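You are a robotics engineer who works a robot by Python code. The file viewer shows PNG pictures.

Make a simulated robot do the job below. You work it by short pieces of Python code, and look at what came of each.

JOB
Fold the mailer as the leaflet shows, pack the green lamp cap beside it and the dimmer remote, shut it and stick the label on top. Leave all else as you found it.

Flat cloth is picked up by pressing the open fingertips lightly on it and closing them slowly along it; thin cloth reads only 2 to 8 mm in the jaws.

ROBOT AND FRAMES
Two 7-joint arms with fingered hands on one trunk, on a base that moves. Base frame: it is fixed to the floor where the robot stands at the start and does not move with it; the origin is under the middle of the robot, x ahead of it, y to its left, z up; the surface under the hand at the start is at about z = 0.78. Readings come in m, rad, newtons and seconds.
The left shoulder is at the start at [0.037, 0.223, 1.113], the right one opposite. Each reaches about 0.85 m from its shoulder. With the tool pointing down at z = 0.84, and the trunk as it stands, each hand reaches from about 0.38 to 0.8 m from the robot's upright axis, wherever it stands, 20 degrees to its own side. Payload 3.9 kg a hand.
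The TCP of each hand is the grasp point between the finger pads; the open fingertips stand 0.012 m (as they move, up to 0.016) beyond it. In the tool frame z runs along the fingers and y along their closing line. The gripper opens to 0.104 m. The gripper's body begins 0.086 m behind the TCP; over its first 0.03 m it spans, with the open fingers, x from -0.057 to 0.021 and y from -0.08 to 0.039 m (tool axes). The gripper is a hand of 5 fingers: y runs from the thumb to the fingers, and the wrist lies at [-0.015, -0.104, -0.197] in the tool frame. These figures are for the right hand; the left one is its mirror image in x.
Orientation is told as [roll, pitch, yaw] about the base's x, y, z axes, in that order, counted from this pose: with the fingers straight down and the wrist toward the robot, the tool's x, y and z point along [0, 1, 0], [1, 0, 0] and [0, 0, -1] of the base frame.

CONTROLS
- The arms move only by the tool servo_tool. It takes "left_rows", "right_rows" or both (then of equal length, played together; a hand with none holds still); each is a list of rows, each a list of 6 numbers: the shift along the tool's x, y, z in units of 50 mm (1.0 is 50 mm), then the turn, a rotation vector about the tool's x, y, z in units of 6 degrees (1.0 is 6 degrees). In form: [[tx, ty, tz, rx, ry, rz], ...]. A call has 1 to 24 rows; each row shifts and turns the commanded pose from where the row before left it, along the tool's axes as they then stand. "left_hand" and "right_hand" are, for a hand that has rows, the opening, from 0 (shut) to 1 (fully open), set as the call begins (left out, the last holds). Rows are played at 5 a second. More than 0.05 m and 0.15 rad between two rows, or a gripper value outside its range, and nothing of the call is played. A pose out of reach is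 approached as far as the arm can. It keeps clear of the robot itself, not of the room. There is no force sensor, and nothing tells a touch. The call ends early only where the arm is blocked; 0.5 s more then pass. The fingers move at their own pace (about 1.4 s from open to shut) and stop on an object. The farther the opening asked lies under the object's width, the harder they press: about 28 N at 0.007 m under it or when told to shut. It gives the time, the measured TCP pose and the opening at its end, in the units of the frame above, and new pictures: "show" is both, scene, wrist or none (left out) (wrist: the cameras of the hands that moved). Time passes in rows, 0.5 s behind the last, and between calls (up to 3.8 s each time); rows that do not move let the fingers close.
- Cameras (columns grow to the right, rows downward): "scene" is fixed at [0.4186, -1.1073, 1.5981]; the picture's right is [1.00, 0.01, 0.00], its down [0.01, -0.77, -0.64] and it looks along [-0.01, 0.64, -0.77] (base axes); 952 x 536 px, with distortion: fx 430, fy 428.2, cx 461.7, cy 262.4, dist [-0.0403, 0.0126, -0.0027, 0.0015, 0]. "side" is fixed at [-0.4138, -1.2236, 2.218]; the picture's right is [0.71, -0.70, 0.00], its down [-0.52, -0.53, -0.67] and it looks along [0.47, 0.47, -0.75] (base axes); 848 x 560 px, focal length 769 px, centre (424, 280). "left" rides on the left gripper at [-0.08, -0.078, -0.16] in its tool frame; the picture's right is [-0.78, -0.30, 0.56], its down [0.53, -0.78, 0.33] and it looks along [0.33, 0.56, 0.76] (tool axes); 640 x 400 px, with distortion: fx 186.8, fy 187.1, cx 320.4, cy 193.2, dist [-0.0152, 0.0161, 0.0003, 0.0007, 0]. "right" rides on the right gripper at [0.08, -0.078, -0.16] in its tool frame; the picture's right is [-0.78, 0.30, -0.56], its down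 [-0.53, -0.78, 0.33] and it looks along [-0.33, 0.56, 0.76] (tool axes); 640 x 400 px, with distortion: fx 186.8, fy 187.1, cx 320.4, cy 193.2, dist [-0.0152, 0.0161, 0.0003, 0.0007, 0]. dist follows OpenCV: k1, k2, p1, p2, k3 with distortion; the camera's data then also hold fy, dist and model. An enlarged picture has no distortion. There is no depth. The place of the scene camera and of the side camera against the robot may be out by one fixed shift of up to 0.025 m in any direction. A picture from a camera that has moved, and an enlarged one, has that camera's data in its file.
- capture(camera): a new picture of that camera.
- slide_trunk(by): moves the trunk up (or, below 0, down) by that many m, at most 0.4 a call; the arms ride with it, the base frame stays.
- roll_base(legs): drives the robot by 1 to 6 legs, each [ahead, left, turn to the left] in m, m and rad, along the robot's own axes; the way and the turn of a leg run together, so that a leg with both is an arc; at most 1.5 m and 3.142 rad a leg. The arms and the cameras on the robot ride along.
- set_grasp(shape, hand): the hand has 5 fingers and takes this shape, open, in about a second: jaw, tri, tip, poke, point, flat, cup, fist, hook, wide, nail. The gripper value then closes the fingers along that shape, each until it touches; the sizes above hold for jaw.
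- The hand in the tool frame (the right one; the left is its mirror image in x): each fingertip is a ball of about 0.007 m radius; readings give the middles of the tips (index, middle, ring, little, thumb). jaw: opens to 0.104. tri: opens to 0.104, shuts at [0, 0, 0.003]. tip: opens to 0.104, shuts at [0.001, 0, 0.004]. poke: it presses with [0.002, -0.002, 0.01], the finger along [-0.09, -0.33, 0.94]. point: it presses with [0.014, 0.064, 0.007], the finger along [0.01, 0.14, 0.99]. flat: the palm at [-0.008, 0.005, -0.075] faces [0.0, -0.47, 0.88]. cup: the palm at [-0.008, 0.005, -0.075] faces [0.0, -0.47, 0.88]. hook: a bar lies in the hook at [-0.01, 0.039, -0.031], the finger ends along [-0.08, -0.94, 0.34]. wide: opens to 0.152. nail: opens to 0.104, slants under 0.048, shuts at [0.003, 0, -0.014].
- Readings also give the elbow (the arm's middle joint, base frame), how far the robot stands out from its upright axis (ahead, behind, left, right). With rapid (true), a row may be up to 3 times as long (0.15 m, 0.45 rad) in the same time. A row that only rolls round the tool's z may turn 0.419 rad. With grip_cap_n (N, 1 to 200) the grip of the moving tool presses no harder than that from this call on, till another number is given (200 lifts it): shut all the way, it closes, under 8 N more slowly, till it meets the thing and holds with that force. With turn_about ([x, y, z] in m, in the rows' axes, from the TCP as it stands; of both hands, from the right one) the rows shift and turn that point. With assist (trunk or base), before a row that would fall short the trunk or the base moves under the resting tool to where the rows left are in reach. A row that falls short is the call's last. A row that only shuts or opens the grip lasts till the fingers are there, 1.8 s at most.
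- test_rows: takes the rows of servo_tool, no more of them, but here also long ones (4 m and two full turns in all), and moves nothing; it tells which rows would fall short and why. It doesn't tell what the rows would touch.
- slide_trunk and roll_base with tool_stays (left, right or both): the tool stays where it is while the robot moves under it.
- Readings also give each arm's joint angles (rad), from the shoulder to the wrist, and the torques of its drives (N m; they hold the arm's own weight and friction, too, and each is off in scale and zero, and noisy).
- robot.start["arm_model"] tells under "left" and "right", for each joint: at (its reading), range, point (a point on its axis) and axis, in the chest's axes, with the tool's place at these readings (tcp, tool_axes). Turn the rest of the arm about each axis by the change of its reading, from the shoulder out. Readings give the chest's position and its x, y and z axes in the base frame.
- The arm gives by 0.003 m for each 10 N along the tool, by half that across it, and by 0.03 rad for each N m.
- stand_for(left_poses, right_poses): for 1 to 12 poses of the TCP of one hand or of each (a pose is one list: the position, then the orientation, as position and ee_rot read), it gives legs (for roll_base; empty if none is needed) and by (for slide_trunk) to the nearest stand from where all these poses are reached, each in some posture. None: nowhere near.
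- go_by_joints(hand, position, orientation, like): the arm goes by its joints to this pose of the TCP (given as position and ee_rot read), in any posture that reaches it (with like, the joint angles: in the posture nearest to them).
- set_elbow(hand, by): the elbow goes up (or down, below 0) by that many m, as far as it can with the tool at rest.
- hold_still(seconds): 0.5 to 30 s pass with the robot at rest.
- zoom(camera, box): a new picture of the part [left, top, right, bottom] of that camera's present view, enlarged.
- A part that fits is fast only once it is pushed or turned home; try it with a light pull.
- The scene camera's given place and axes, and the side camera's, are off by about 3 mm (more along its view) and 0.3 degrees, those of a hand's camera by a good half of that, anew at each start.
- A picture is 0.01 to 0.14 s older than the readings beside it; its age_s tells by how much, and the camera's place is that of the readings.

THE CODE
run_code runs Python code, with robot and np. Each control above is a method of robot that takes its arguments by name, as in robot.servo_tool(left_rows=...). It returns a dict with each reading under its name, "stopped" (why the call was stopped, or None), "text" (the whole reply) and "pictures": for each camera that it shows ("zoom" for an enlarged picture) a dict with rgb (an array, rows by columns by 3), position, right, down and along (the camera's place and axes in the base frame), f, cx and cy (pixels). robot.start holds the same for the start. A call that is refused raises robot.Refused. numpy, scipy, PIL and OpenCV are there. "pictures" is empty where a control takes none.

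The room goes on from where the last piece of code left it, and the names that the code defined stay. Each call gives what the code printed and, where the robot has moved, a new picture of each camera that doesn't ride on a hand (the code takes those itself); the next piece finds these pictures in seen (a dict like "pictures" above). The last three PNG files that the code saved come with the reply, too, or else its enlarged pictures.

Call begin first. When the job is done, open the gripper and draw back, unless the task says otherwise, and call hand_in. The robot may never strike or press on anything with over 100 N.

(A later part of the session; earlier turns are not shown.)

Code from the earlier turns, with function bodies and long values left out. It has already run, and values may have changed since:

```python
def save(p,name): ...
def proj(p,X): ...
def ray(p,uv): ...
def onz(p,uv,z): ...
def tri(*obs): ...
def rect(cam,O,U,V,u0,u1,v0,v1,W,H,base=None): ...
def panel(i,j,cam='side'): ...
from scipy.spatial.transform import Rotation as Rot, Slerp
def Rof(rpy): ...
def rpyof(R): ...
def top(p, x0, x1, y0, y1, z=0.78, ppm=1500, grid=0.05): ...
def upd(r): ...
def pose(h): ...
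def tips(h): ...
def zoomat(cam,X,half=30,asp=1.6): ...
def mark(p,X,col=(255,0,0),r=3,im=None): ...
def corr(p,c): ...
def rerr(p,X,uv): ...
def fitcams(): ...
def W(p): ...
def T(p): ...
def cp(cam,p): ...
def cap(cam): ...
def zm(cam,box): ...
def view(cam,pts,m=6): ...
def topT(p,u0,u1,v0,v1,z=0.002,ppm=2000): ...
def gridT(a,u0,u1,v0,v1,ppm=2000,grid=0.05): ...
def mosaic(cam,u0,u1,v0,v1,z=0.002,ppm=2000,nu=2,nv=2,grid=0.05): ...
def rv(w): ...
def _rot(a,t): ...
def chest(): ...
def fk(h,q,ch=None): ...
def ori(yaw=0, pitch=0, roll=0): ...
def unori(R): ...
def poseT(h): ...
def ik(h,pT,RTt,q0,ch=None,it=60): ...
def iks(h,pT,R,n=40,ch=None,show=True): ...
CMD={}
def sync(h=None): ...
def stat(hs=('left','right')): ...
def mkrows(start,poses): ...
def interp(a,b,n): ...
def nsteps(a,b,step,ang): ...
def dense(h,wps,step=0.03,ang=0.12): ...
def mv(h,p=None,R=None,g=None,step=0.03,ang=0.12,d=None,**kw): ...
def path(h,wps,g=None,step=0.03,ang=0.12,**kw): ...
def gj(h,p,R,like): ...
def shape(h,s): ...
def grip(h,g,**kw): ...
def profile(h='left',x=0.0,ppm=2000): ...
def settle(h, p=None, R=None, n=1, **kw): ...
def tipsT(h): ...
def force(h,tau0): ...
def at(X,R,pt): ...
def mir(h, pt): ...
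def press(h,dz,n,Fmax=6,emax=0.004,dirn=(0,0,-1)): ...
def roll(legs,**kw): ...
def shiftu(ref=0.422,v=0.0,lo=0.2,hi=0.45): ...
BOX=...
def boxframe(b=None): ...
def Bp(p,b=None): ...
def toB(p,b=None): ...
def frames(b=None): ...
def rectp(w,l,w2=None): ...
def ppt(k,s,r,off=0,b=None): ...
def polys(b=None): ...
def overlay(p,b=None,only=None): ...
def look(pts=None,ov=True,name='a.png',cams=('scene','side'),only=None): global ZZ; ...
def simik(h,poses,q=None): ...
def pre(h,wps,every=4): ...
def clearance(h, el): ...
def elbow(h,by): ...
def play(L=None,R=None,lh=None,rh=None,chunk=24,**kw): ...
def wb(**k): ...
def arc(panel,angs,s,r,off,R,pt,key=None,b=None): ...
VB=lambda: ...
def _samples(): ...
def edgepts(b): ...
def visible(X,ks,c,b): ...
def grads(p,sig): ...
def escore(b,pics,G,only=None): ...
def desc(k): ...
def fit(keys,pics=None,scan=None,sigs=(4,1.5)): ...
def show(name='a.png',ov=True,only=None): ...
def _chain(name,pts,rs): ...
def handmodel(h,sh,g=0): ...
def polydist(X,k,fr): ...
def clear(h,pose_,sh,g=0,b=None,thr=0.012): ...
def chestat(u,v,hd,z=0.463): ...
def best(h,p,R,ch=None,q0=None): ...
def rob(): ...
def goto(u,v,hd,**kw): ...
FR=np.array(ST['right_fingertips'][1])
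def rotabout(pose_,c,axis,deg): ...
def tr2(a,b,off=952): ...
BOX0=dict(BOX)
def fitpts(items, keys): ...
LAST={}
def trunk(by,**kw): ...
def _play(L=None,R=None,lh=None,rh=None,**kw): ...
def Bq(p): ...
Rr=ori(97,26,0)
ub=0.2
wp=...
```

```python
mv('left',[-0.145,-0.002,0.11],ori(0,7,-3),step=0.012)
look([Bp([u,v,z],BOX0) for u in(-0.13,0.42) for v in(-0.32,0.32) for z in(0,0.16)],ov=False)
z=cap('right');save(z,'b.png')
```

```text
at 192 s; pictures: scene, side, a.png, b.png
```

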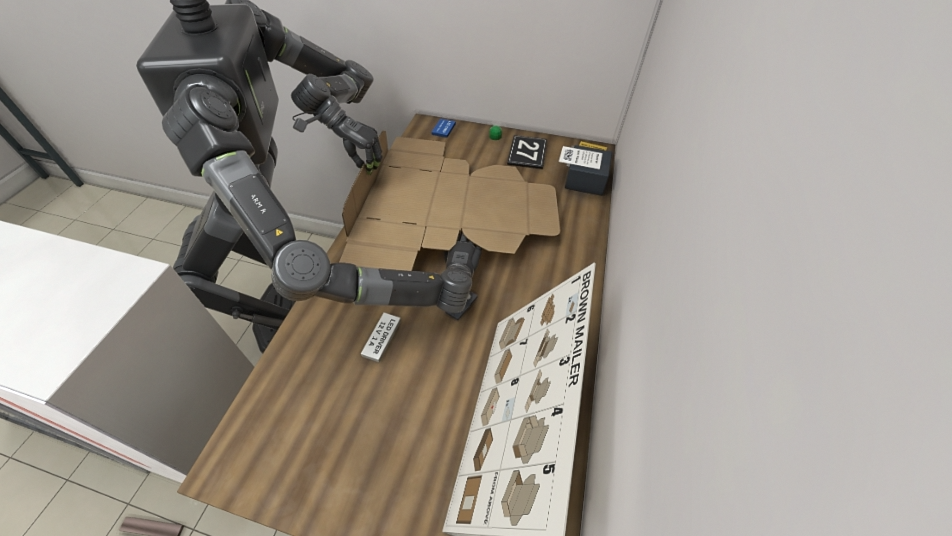

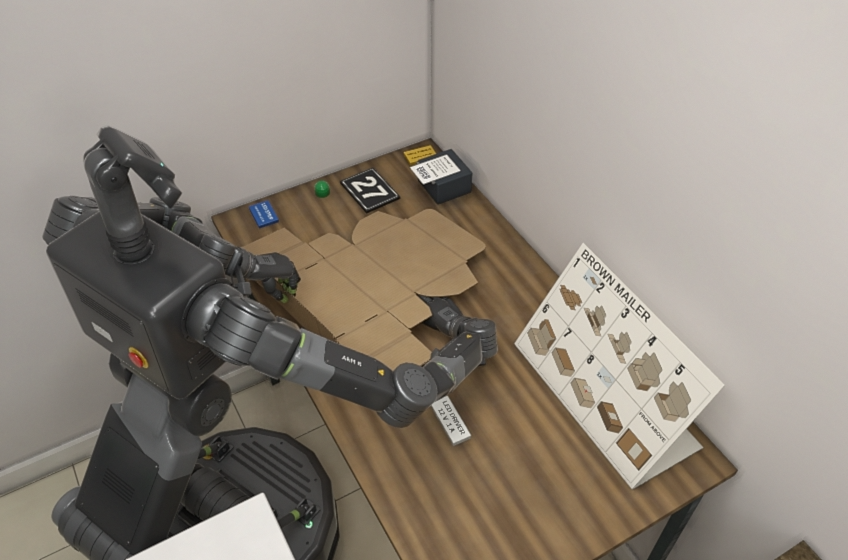

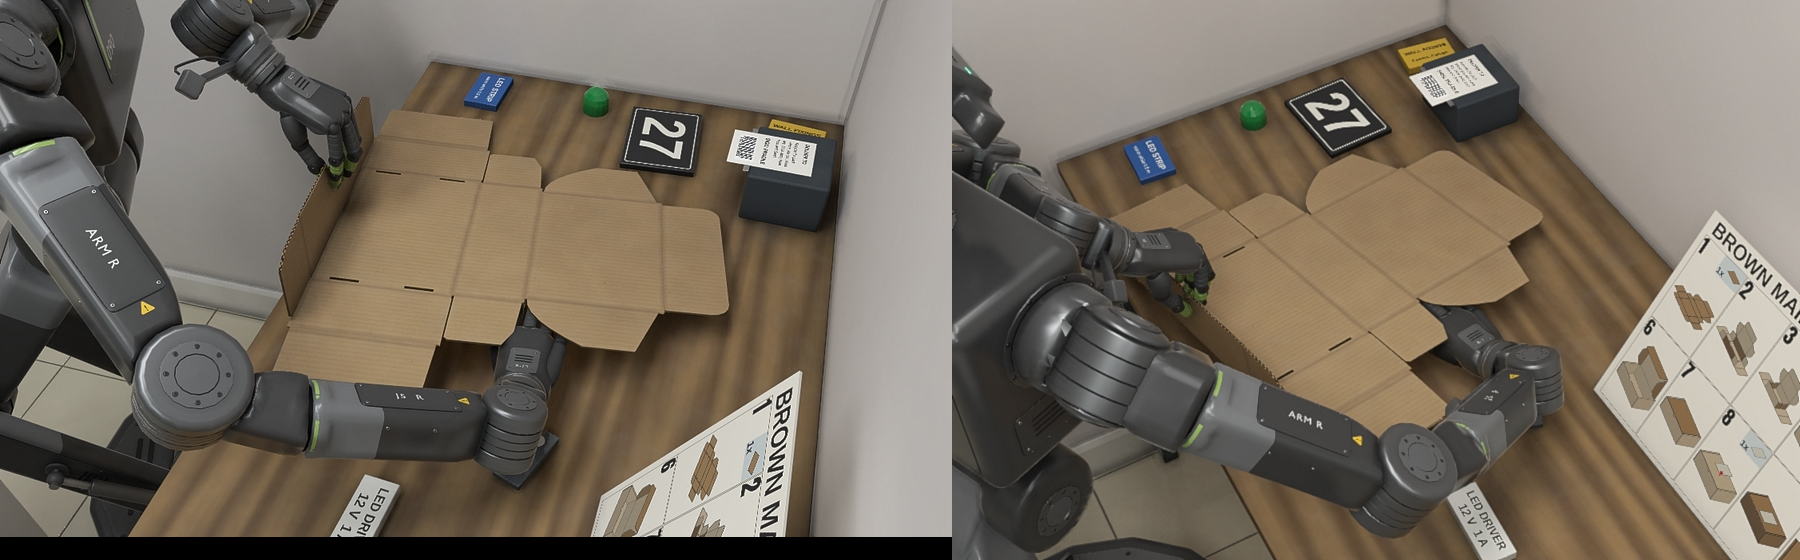

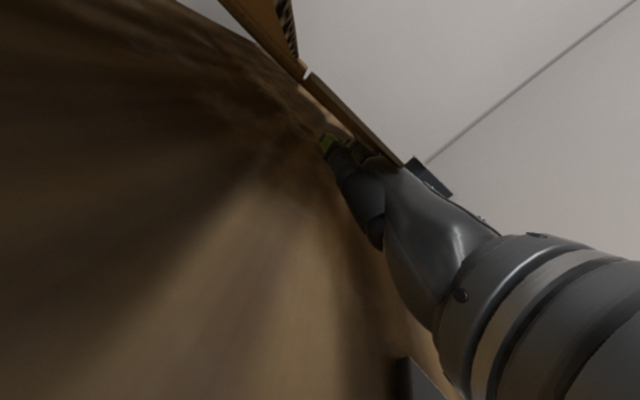

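```python
mv('right',*at(Bq([0.218,-0.095,0.028]),ori(101,26,0),FR),step=0.008);stat(['right'])
mv('left',[-0.145,0.0,0.062],ori(3,10,0),step=0.012);stat(['left'])
look([Bp([u,v,z],BOX0) for u in(-0.13,0.42) for v in(-0.32,0.32) for z in(0,0.16)],ov=False)
BOX.update(u=-0.066,v=0.012,z=0.02,yaw=12,tilt=-8,roll=-3,B=0,lid=0,F=95,oR=0,oL=0)
fit(['u','v','z','yaw','tilt','roll','B','F'],sigs=(10,5,1.5));show()
```

```text
r p[ 0.1637 -0.1297 -0.0355] o[101.   26.2  -0. ] w0.0001 el[-0.05 -0.38  0.22] q[ 0.81  0.73 -0.95  0.76 -0.81  1.26  1.28] err[-0.9  2.9  0.4] 0.2deg
l p[-0.1468  0.0003  0.0615] o[ 3.1 10.3  0.2] w0.0000 el[-0.34  0.3   0.16] q[ 0.8   0.32 -1.59  2.32 -0.04 -1.72  1.31] err[-1.8  0.3 -0.5] 0.4deg
fit {'u': -0.0519, 'v': 0.011, 'z': 0.0237, 'yaw': 4.7, 'tilt': -9.2, 'roll': -1.0, 'B': 2.0, 'F': 88.2} 733
at 196 s; pictures: scene, side, a.png
```

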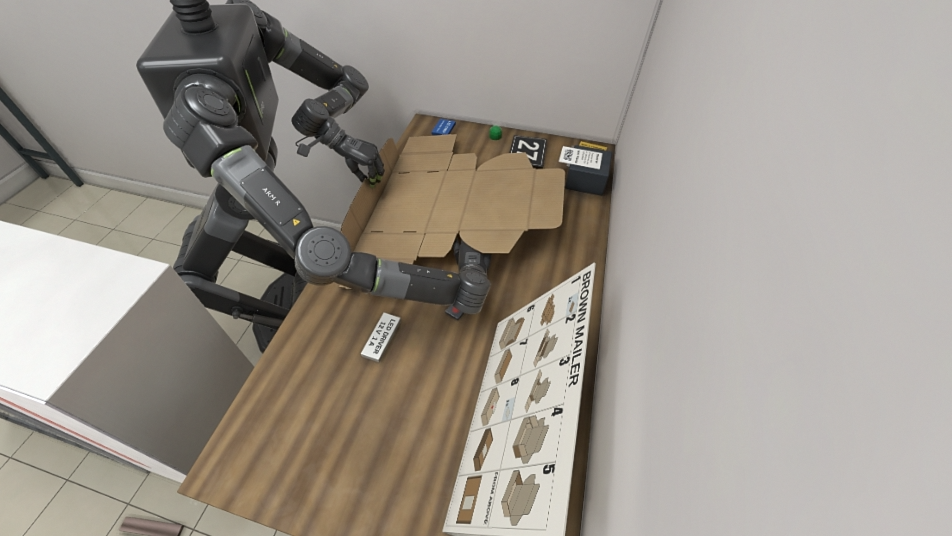

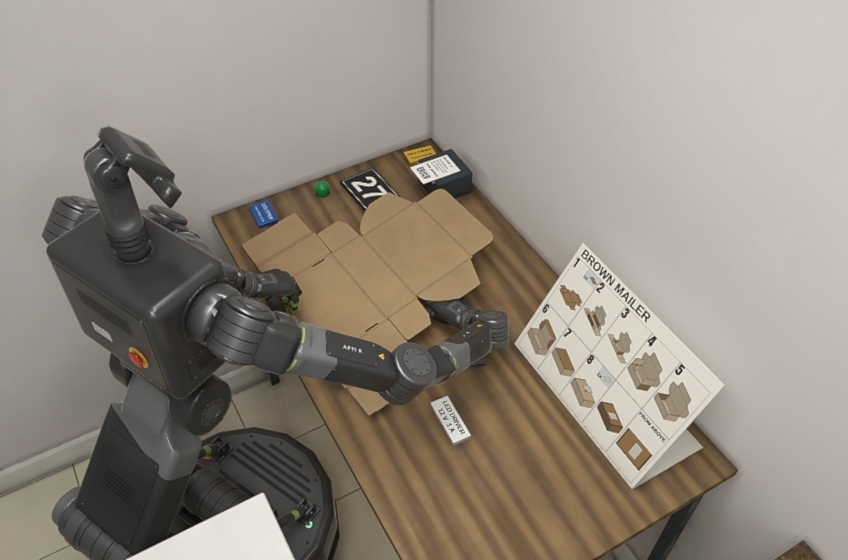

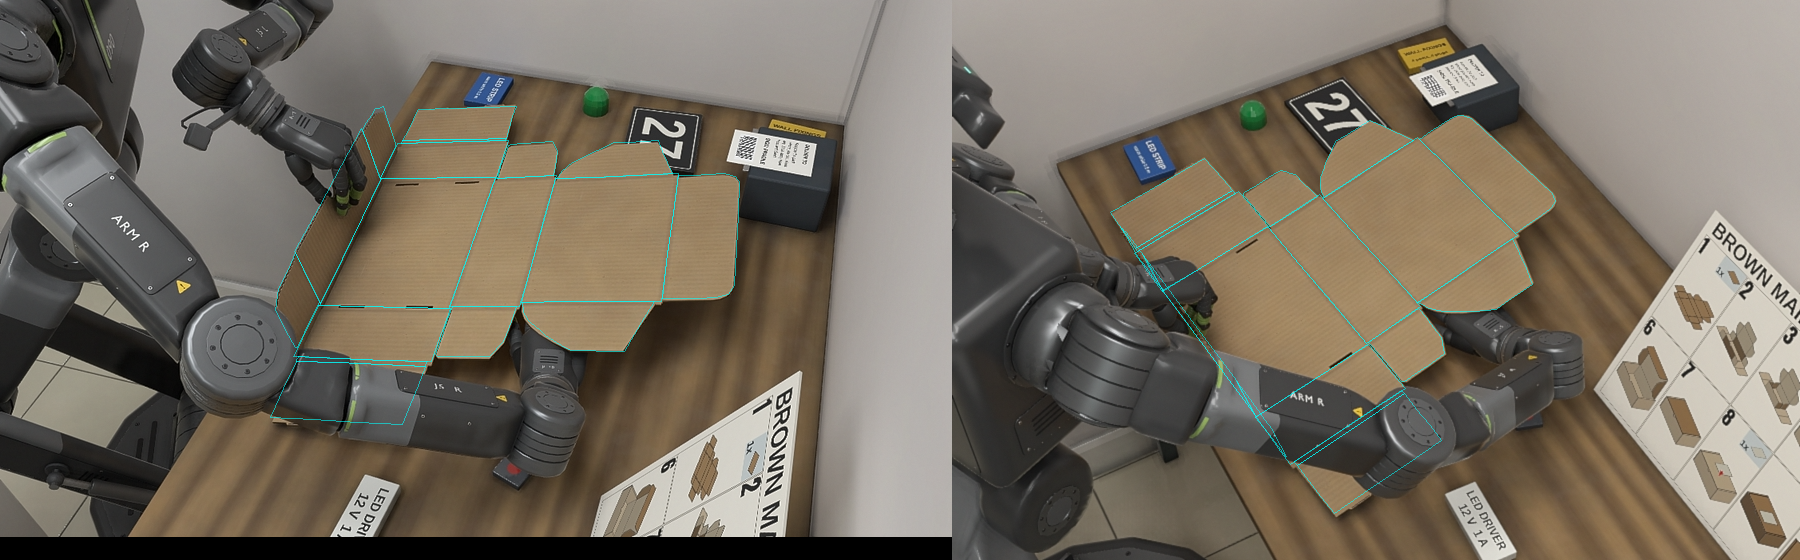

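```python
mv('left',d=[0,0,-0.008],step=0.004)
grip('left',0.4,grip_cap_n=200)
mv('left',d=[0.003,0,0.06]);
look([Bp([u,v,z],BOX0) for u in(-0.13,0.42) for v in(-0.32,0.32) for z in(0,0.16)],ov=False)
BOX.update(z=0.018,tilt=-11)
fit(['u','v','z','yaw','tilt','roll','B','F'],sigs=(6,3,1.5));show()
Rl=ori(-55,0,0)
print(clear('left',(Bq([-0.01,0.01,0.035]),Rl),'jaw',0.7,thr=0.02))
pre('left',[(Bq([-0.03,0.01,0.13]),Rl),(Bq([-0.01,0.01,0.01]),Rl)])
ax=Bq([0,1,0])-Bq([0,0,0]);c=Bq([0.0865,0,0.001])
ps=[rotabout(CMD['right'],c,ax,-a) for a in range(0,121,15)]
for (q,e,pts),a in zip(simik('right',dense('right',ps))[::3],range(100)): print(q.round(2),round(e,3),pts[3].round(2),pts[5].round(2))
```

```text
fit {'u': -0.0513, 'v': 0.0096, 'z': 0.0255, 'yaw': 4.1, 'tilt': -4.5, 'roll': -4.7, 'B': 3.3, 'F': 83.6} 724
base/middle_tip:-5
0 [ 0.9   0.3  -1.44  2.38  0.19 -1.75  1.17] e0.000 el [-0.31  0.3   0.19] wr [-0.27  0.02  0.29]
4 [ 1.05  0.44 -1.35  2.26  0.65 -1.32  0.74] e0.000 el [-0.31  0.35  0.24] wr [-0.21  0.08  0.31]
8 [ 1.21  0.45 -1.36  2.    1.2  -1.1   0.1 ] e0.000 el [-0.29  0.36  0.28] wr [-0.13  0.11  0.33]
12 [ 1.06  0.42 -1.45  1.83  1.08 -0.94 -0.03] e0.000 el [-0.31  0.35  0.24] wr [-0.11  0.11  0.23]
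13 [ 1.03  0.41 -1.47  1.77  1.07 -0.9  -0.07] e0.000 el [-0.31  0.34  0.23] wr [-0.11  0.11  0.21]
[ 0.81  0.73 -0.95  0.73 -0.81  1.27  1.27] 0.0 [-0.05 -0.38  0.22] [ 0.21 -0.31  0.1 ]
[ 0.71  0.89 -0.89  1.09 -0.83  1.03  1.2 ] 0.0 [-0.07 -0.43  0.23] [ 0.18 -0.31  0.13]
[ 0.59  1.01 -0.81  1.37 -0.84  0.81  1.08] 0.0 [-0.1  -0.47  0.24] [ 0.15 -0.31  0.16]
[ 0.43  1.12 -0.71  1.61 -0.82  0.6   0.89] 0.0 [-0.12 -0.5   0.26] [ 0.1  -0.31  0.18]
[ 0.19  1.17 -0.53  1.8  -0.76  0.41  0.6 ] 0.0 [-0.15 -0.53  0.26] [ 0.05 -0.32  0.18]
[-0.12  1.11 -0.25  1.95 -0.74  0.31  0.27] 0.0 [-0.19 -0.54  0.24] [ 0.01 -0.32  0.18]
[-0.34  0.91 -0.03  2.03 -0.81  0.36 -0.04] 0.0 [-0.25 -0.53  0.2 ] [-0.04 -0.32  0.16]
[-0.45  0.64  0.11  2.05 -0.87  0.52 -0.38] 0.0 [-0.32 -0.5   0.15] [-0.07 -0.33  0.13]
[-0.49  0.4   0.19  2.   -0.86  0.76 -0.76] 0.0 [-0.38 -0.45  0.12] [-0.1  -0.33  0.09]
at 199 s; pictures: scene, side, a.png
```

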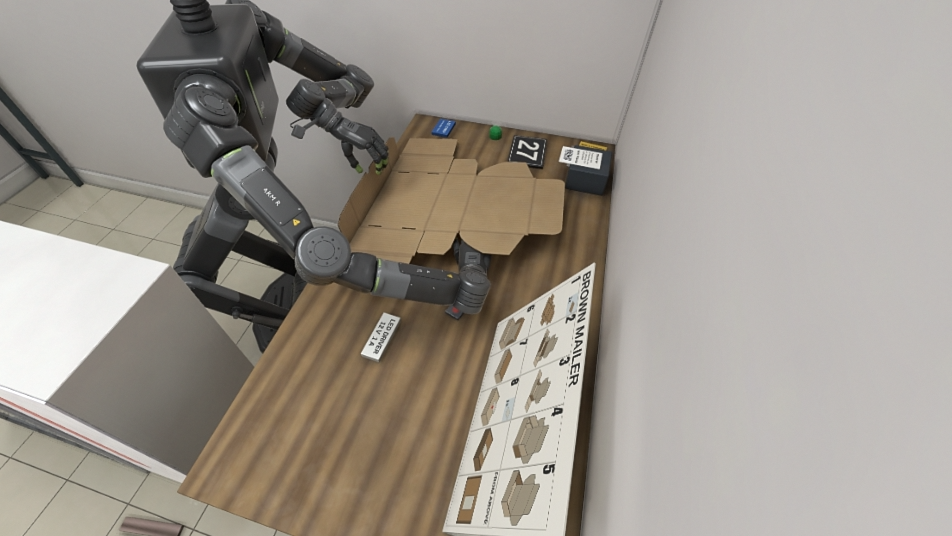

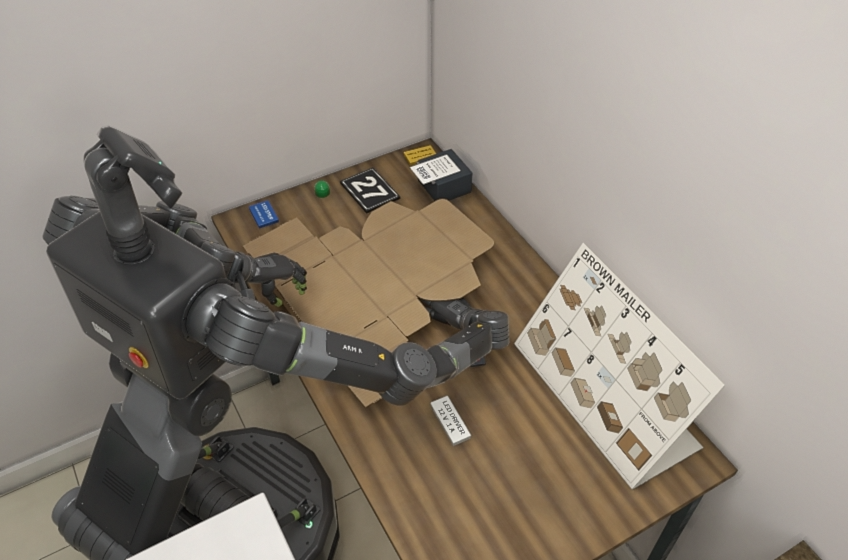

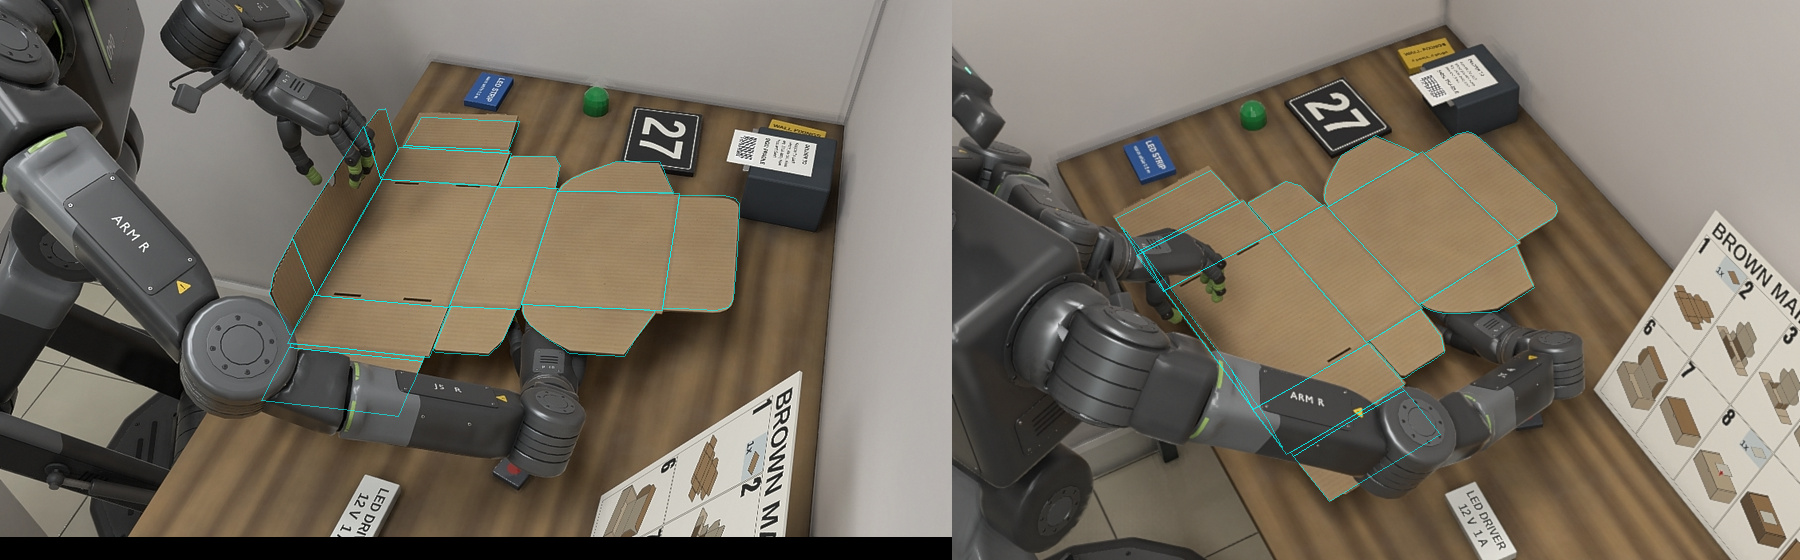

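```python
mv('left',d=[0,0,0.03])
mv('left',Bq([-0.02,0.01,0.14]),Rl,g=0.7,chunk=8)
mv('left',Bq([-0.01,0.01,0.045]),step=0.02)
mv('left',Bq([-0.01,0.01,0.005]),step=0.006);stat()
look([Bp([u,v,z],BOX0) for u in(-0.13,0.42) for v in(-0.32,0.32) for z in(0,0.16)],ov=False)
BOX.update(z=0.0016,tilt=0,roll=0,B=20,F=88)
fit(['u','v','yaw','B','F','lid','dR'],scan={'B':15},sigs=(6,3,1.5));show()
```

```text
l p[-0.0625  0.0182  0.0128] o[-54.7   1.    0.5] w0.0717 el[-0.32  0.34  0.21] q[ 0.95  0.41 -1.38  1.78  1.02 -0.95 -0.11] err[-0.5 -0.6  7.8] 1.1deg
r p[ 0.1642 -0.1295 -0.0365] o[101.   26.   -0.1] w0.0961 el[-0.05 -0.38  0.22] q[ 0.81  0.73 -0.95  0.75 -0.81  1.25  1.28] err[-0.4  3.2 -0.6] 0.1deg
fit {'u': -0.0488, 'v': 0.0112, 'yaw': 4.4, 'B': 30.3, 'F': 82.9, 'lid': -2.7, 'dR': 1.3} 653
at 206 s; pictures: scene, side, a.png
```

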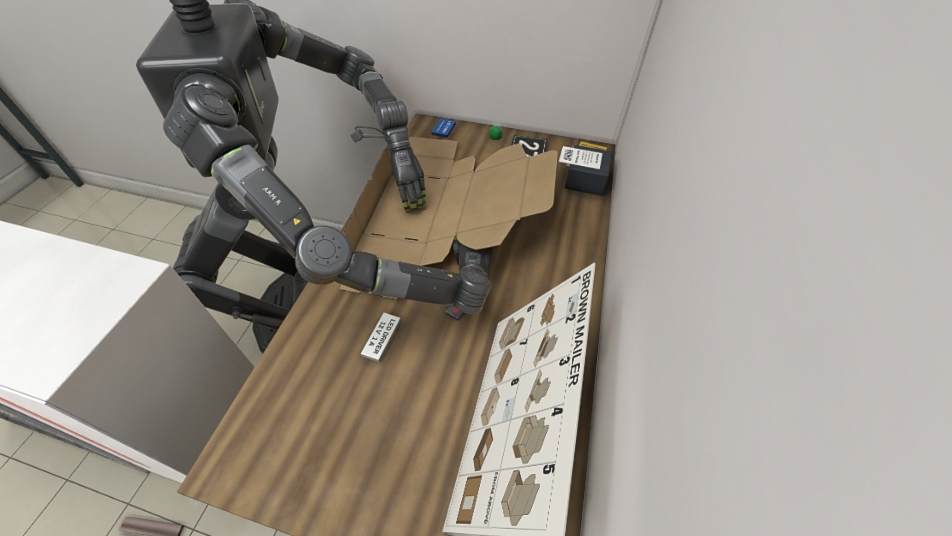

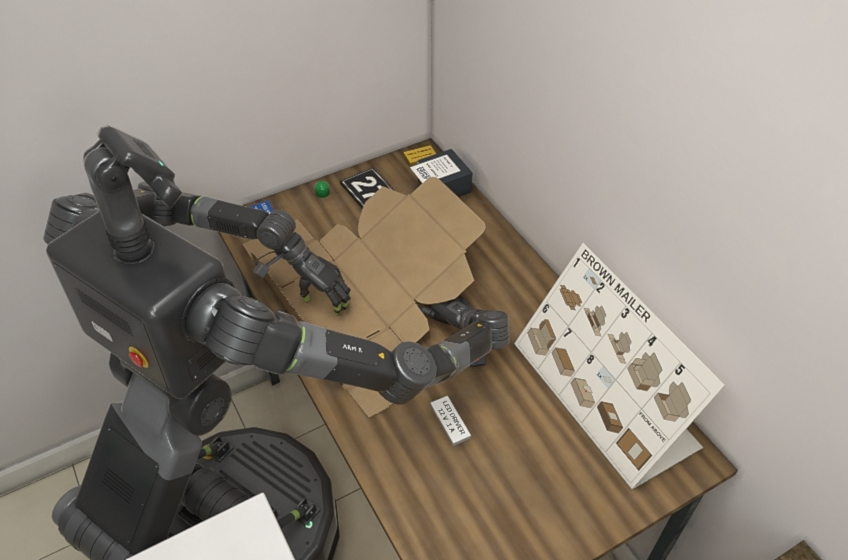

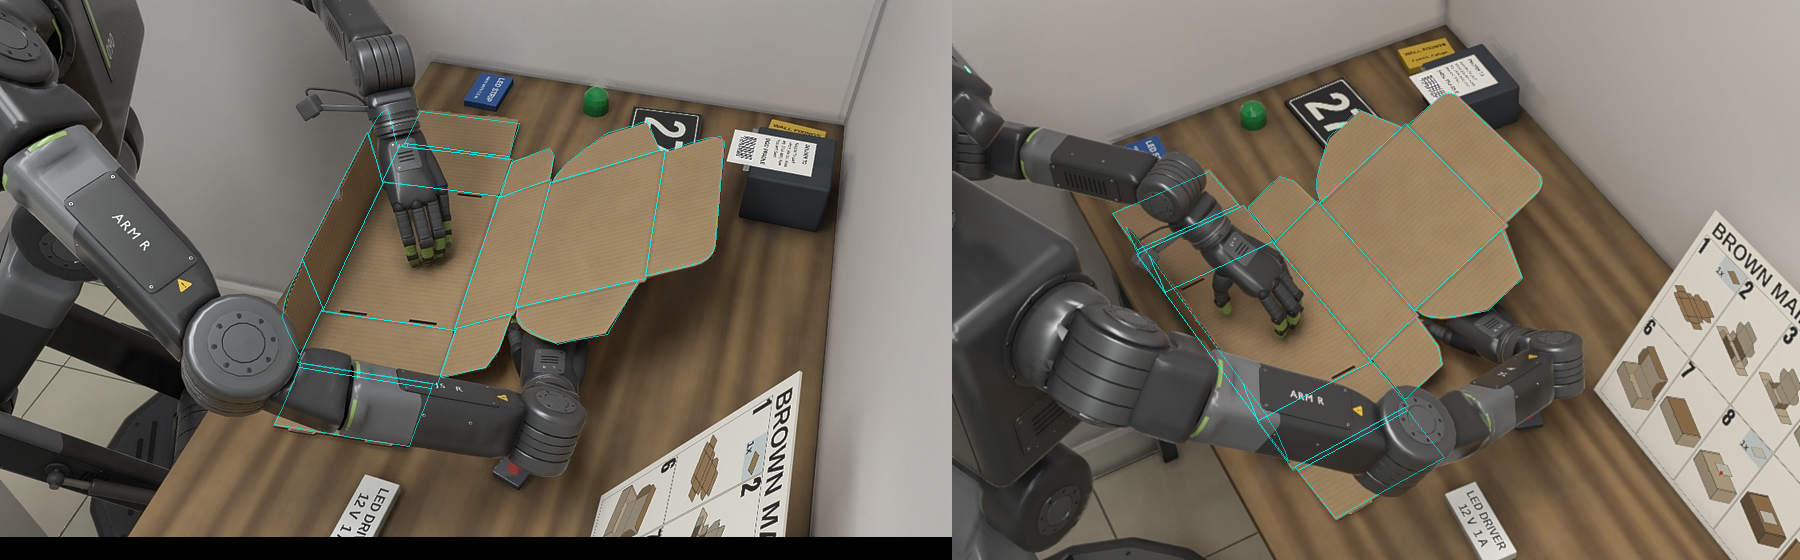

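```python
def touchpose(h,sh,g,panel,s,r,R,pt,b,on=None,side=-1,gap=0.0):
    # place tool point pt over (s,r) of the panel, pushed along its normal until the hand just touches the panels `on`
    nm,P,rad=handmodel(h,sh,g);Fr=frames(b);o,a,d,n=Fr[panel];on=on or [panel]
    off=0.08
    for _ in range(40):
        X0=o+s*a+r*d+side*off*n;X=X0+(P-pt)@R.T
        dm=min((polydist(X,k,Fr[k])-rad).min() for k in on)-gap
        if abs(dm)<1e-4: break
        off-=dm
    return at(X0,R,pt)
def backpose(a,s,r,delta,pitch,rollf=1.0,lid=0):
    b=wb(B=a,lid=lid);Q=Rot.from_euler('z',BOX['yaw'],degrees=True).as_matrix()@rv([0,-np.radians(a*rollf),0])
    R=Q@ori(90+delta,pitch,0)
    return touchpose('right','flat',0,'B',s,r,R,FR,b,['B','lid']),b
plan=[(35,-0.09,0.12,10,30),(45,-0.07,0.11,12,36),(55,-0.05,0.10,15,42),(65,-0.03,0.095,18,45),(75,-0.02,0.09,20,46),(85,-0.02,0.085,20,46),(95,-0.02,0.085,20,46)]
wp=[]
for a in plan:
    p,b=backpose(*a);wp.append(p);print(a[0],p[0].round(3),clear('right',p,'flat',b=b,thr=0.012),'| L',clear('left',poseT('left'),'jaw',0.7,b=b,thr=0.02))
print(CMD['right'][0])
pre('right',wp,3)
```

```text
35 [ 0.201 -0.143  0.001] dR/palm:-14 lid/middle:0 eBR/thumb_tip:10 B/index:10 | L base/thumb_tip:1 table/thumb_tip:3
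45 [ 0.196 -0.115  0.016] dR/palm:-4 lid/middle:0 B/index:7 eBR/index:10 | L base/thumb_tip:1 table/thumb_tip:3
55 [ 0.186 -0.088  0.033] lid/middle:0 dR/middle:0 B/index:4 eBR/index:10 | L base/thumb_tip:1 table/thumb_tip:3
65 [ 0.177 -0.063  0.053] lid/middle_tip:0 B/middle_tip:2 dR/middle:4 | L base/thumb_tip:1 table/thumb_tip:3
75 [ 0.165 -0.053  0.072] lid/middle_tip:-0 B/middle_tip:0 dR/palm:8 | L base/thumb_tip:1 table/thumb_tip:3
85 [ 0.151 -0.054  0.087] B/middle_tip:0 lid/middle:0 dR/palm:8 | L base/thumb_tip:1 table/thumb_tip:3
95 [ 0.134 -0.055  0.105] B/middle_tip:-0 lid/middle:0 dR/palm:8 | L base/thumb_tip:1 table/thumb_tip:3
[ 0.1646 -0.1326 -0.0359]
0 [ 0.79  0.76 -0.93  0.79 -0.81  1.23  1.2 ] e0.000 el [-0.06 -0.39  0.22] wr [ 0.21 -0.31  0.1 ]
3 [ 0.71  0.84 -0.85  0.96 -0.81  1.1   0.98] e0.000 el [-0.07 -0.42  0.22] wr [ 0.19 -0.32  0.12]
6 [ 0.64  0.86 -0.76  1.06 -0.79  1.04  0.71] e0.000 el [-0.08 -0.43  0.22] wr [ 0.18 -0.32  0.13]
9 [ 0.63  0.82 -0.72  1.13 -0.81  1.06  0.5 ] e0.000 el [-0.08 -0.42  0.21] wr [ 0.18 -0.29  0.13]
12 [ 0.62  0.85 -0.72  1.33 -0.91  0.94  0.42] e0.000 el [-0.09 -0.43  0.22] wr [ 0.15 -0.26  0.16]
15 [ 0.51  0.93 -0.68  1.57 -0.98  0.75  0.29] e0.000 el [-0.11 -0.46  0.22] wr [ 0.11 -0.25  0.18]
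17 [ 0.41  0.99 -0.63  1.71 -1.02  0.63  0.19] e0.000 el [-0.12 -0.48  0.22] wr [ 0.08 -0.26  0.19]
at 206 s; pictures: none, as the robot has not moved
```

```python
path('right',wp[1:],step=0.012,ang=0.08,chunk=12);stat()
BOX['B']=95
look(ov=False);fit(['u','v','yaw','B','lid','F'],scan={'B':15},sigs=(6,3,1.5));show()
```

```text
l p[-0.0634  0.0185  0.0102] o[-54.9   0.3   0.4] w0.0712 el[-0.32  0.33  0.21] q[ 0.95  0.4  -1.38  1.78  1.03 -0.96 -0.11] err[-1.4 -0.3  5.2] 0.5deg
r p[ 0.1337 -0.0531  0.1056] o[141.  -17.1 -78.4] w0.0000 el[-0.12 -0.48  0.23] q[ 0.43  0.99 -0.65  1.73 -1.04  0.61  0.23] err[-0.4  1.8  1. ] 0.6deg
fit {'u': -0.053, 'v': 0.0115, 'yaw': 3.7, 'B': 90.9, 'lid': 4.3, 'F': 86.2} 439
at 213 s; pictures: scene, side, a.png
```

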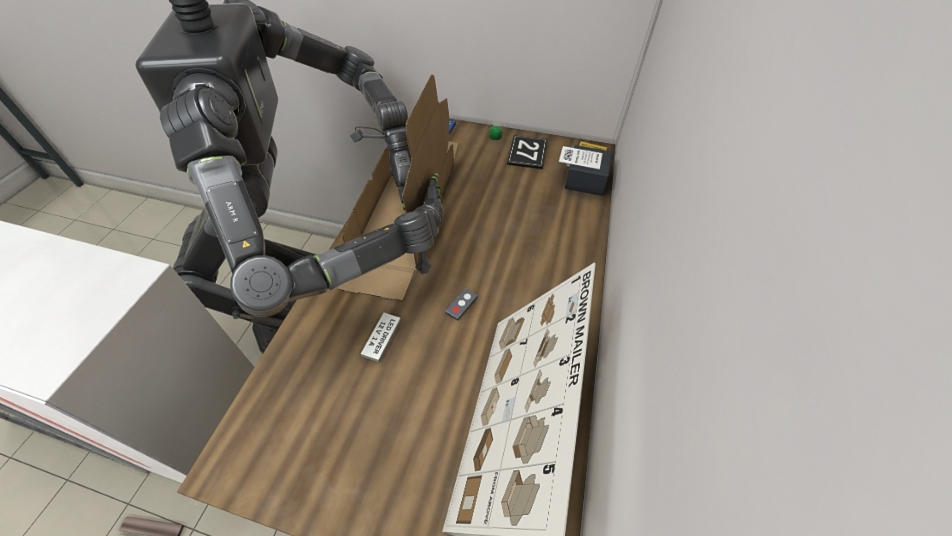

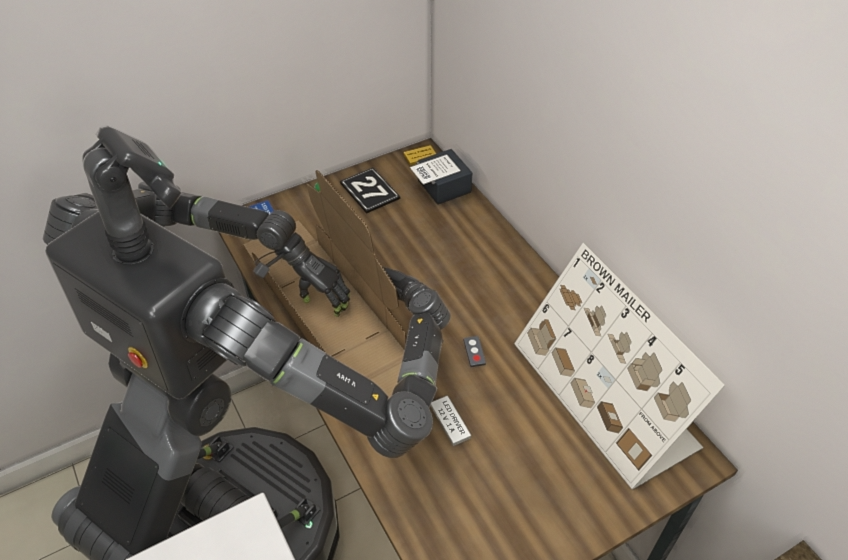

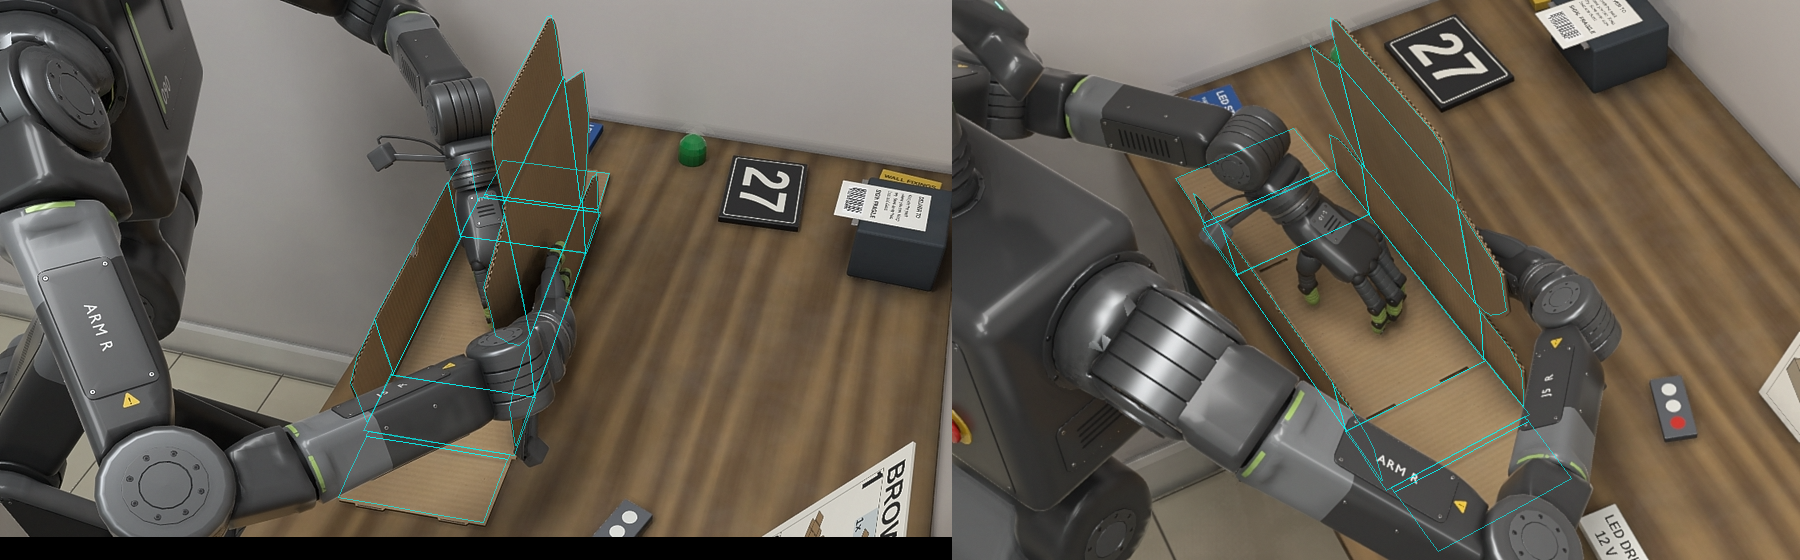

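```python
path('right',[backpose(*a)[0] for a in [(80,-0.02,0.085,20,46),(65,-0.03,0.09,20,46),(50,-0.04,0.10,18,42)]],step=0.015,chunk=12)
mv('left',d=[0,0,0.015],step=0.005);mv('left',d=[-0.02,0,0.11])
BOX['B']=52
look(ov=False);fit(['u','v','yaw','B','lid','F'],scan={'B':15},sigs=(6,3,1.5));show()
Rl=ori(BOX['yaw'],7,0)
for g,ub in((0.15,-0.082),(0.2,-0.079)):
  print(clear('left',(Bq([ub,-0.01,0.011]),Rl),'jaw',g,b=wb(B=140,lid=0),thr=0.02))
for a in (100,120,140):
    p,b=backpose(a,-0.0,0.08,20,46);print(a,clear('right',p,'flat',b=b,thr=0.012))
```

```text
fit {'u': -0.0507, 'v': 0.009, 'yaw': 3.6, 'B': 50.1, 'lid': 0.7, 'F': 84.2} 622
tuck/wrist_tip:-5 table/thumb_tip:-1 base/middle_tip:0 F/thumb_tip:0 lid/middle:9
tuck/wrist_tip:-8 table/thumb_tip:-1 F/thumb_tip:-0 base/index_tip:0 lid/middle:7
100 B/middle_tip:-0 lid/middle:1 dR/wrist:4
120 B/middle_tip:-0 lid/middle:1 dR/wrist:4
140 B/middle_tip:-0 lid/middle:1 dR/wrist:4
at 217 s; pictures: scene, side, a.png
```

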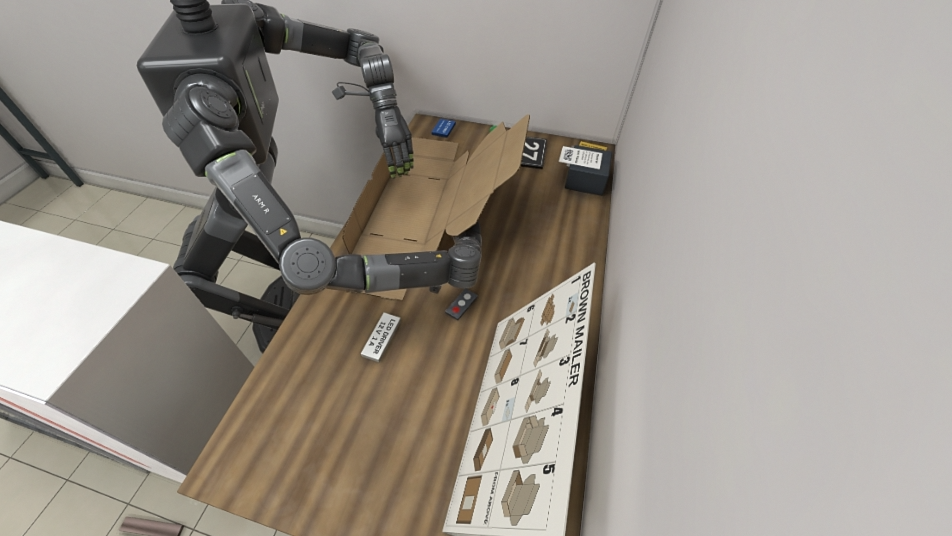

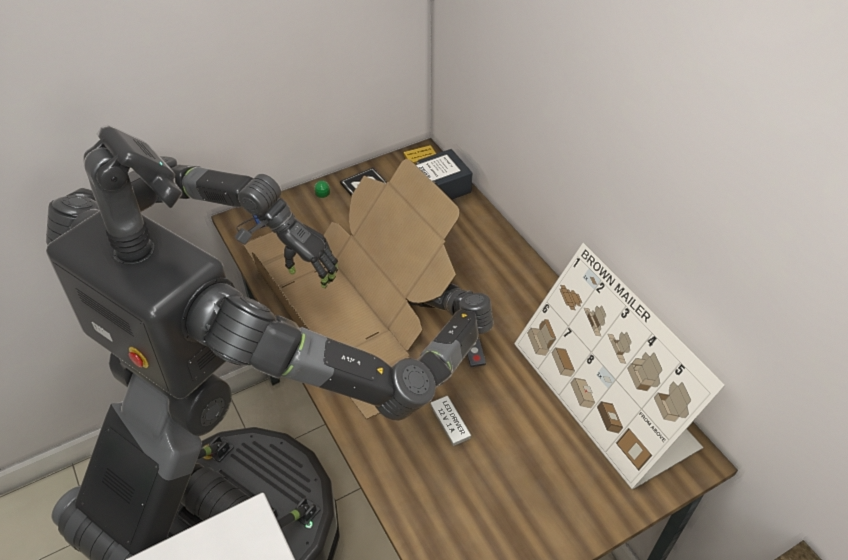

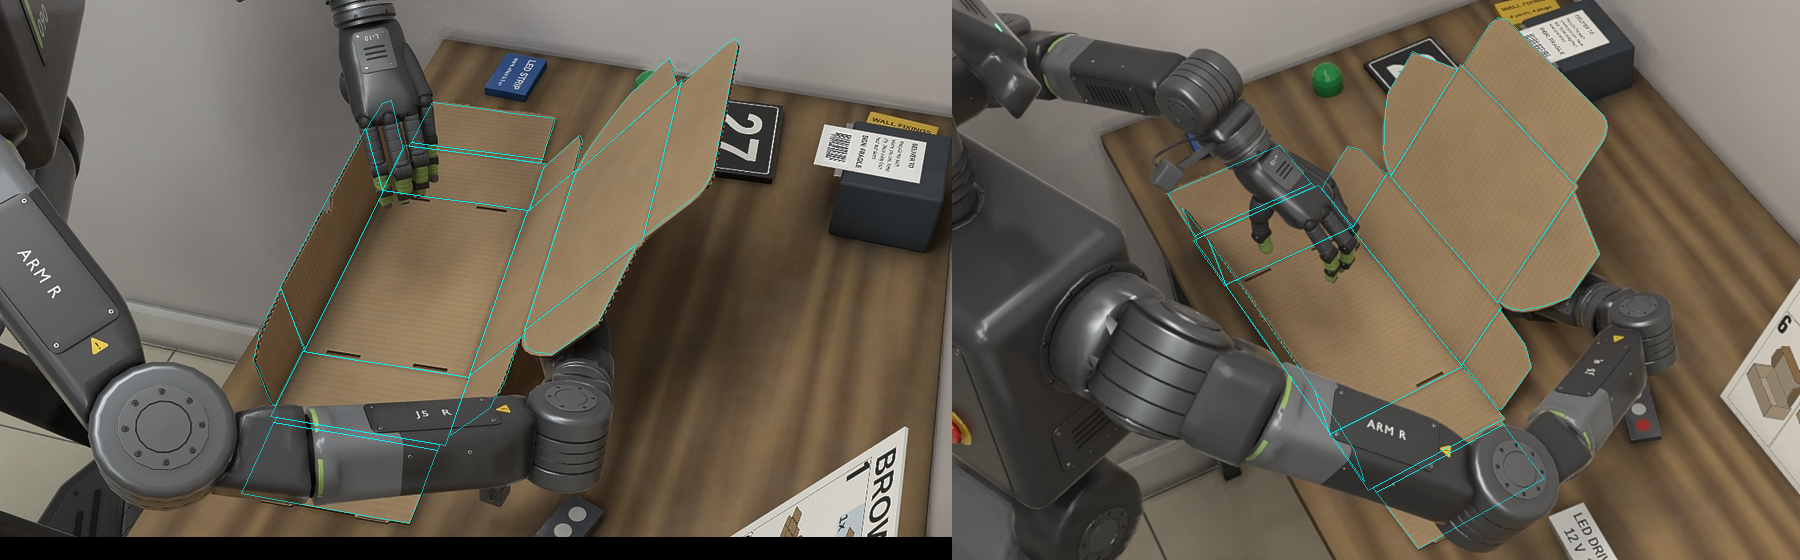

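```python
Rl=ori(BOX['yaw'],5,0)
mv('left',Bq([-0.092,-0.01,0.13]),Rl,g=0.4,chunk=8)
mv('left',Bq([-0.089,-0.01,0.022]),step=0.02)
mv('left',Bq([-0.080,-0.01,0.018]),g=0.2,step=0.004);mv('left',Bq([-0.080,-0.01,0.008]),step=0.003);stat(['left']);print(toB(tipsT('left')))
elbow('right',0.06)
wp=[backpose(*a)[0] for a in [(55,-0.04,0.10,18,44),(65,-0.03,0.09,20,46),(80,-0.015,0.083,20,48),(95,-0.01,0.08,20,49),(108,-0.01,0.08,20,49),(120,-0.01,0.08,20,49)]]
pre('right',wp,6)
path('right',wp,step=0.012,ang=0.08,chunk=12);stat()
BOX['B']=118
look(ov=False);fit(['u','v','yaw','B','lid','F'],scan={'B':15},sigs=(6,3,1.5));show()
```

```text
l p[-0.1328 -0.0066  0.011 ] o[ 3.8  5.1 -0.1] w0.0197 el[-0.33  0.29  0.16] q[ 0.79  0.3  -1.62  2.14  0.03 -1.6   1.35] err[-2.9 -0.5  3. ] 0.2deg
[[-0.066  -0.0163  0.0077]
 [-0.0642  0.001   0.0073]
 [-0.0644  0.0172  0.0111]
 [-0.0647  0.0331  0.0228]
 [-0.1007 -0.0093  0.0047]]
None
r p[ 0.181  -0.0764  0.0249] o[136.5  15.  -48.8] w0.0000 el[-0.04 -0.42  0.27] q[ 0.98  0.89 -1.38  1.09 -0.36  0.95  0.38] err[-3.   3.1  1.3] 0.4deg
0 [ 0.97  0.91 -1.35  1.1  -0.36  0.97  0.3 ] e0.000 el [-0.05 -0.42  0.27] wr [ 0.19 -0.28  0.14]
6 [ 0.89  1.05 -1.27  1.54 -0.48  0.62 -0.03] e0.000 el [-0.07 -0.46  0.28] wr [ 0.12 -0.25  0.17]
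12 [ 0.49  1.17 -0.97  1.95 -0.52  0.22 -0.64] e0.000 el [-0.12 -0.51  0.27] wr [ 0.01 -0.25  0.18]
l p[-0.1329 -0.0061  0.0112] o[3.8 5.1 0. ] w0.0195 el[-0.33  0.29  0.16] q[ 0.79  0.3  -1.61  2.14  0.03 -1.6   1.34] err[-3.  -0.   3.2] 0.2deg
r p[ 0.0831 -0.0459  0.1321] o[134.4 -34.5 -97.2] w0.0000 el[-0.12 -0.51  0.27] q[ 0.5   1.16 -0.97  1.97 -0.58  0.19 -0.57] err[-1.3  2.1  3.1] 0.6deg
fit {'u': -0.0538, 'v': 0.0113, 'yaw': 2.9, 'B': 121.6, 'lid': 0.4, 'F': 86.4} 393
at 230 s; pictures: scene, side, a.png
```

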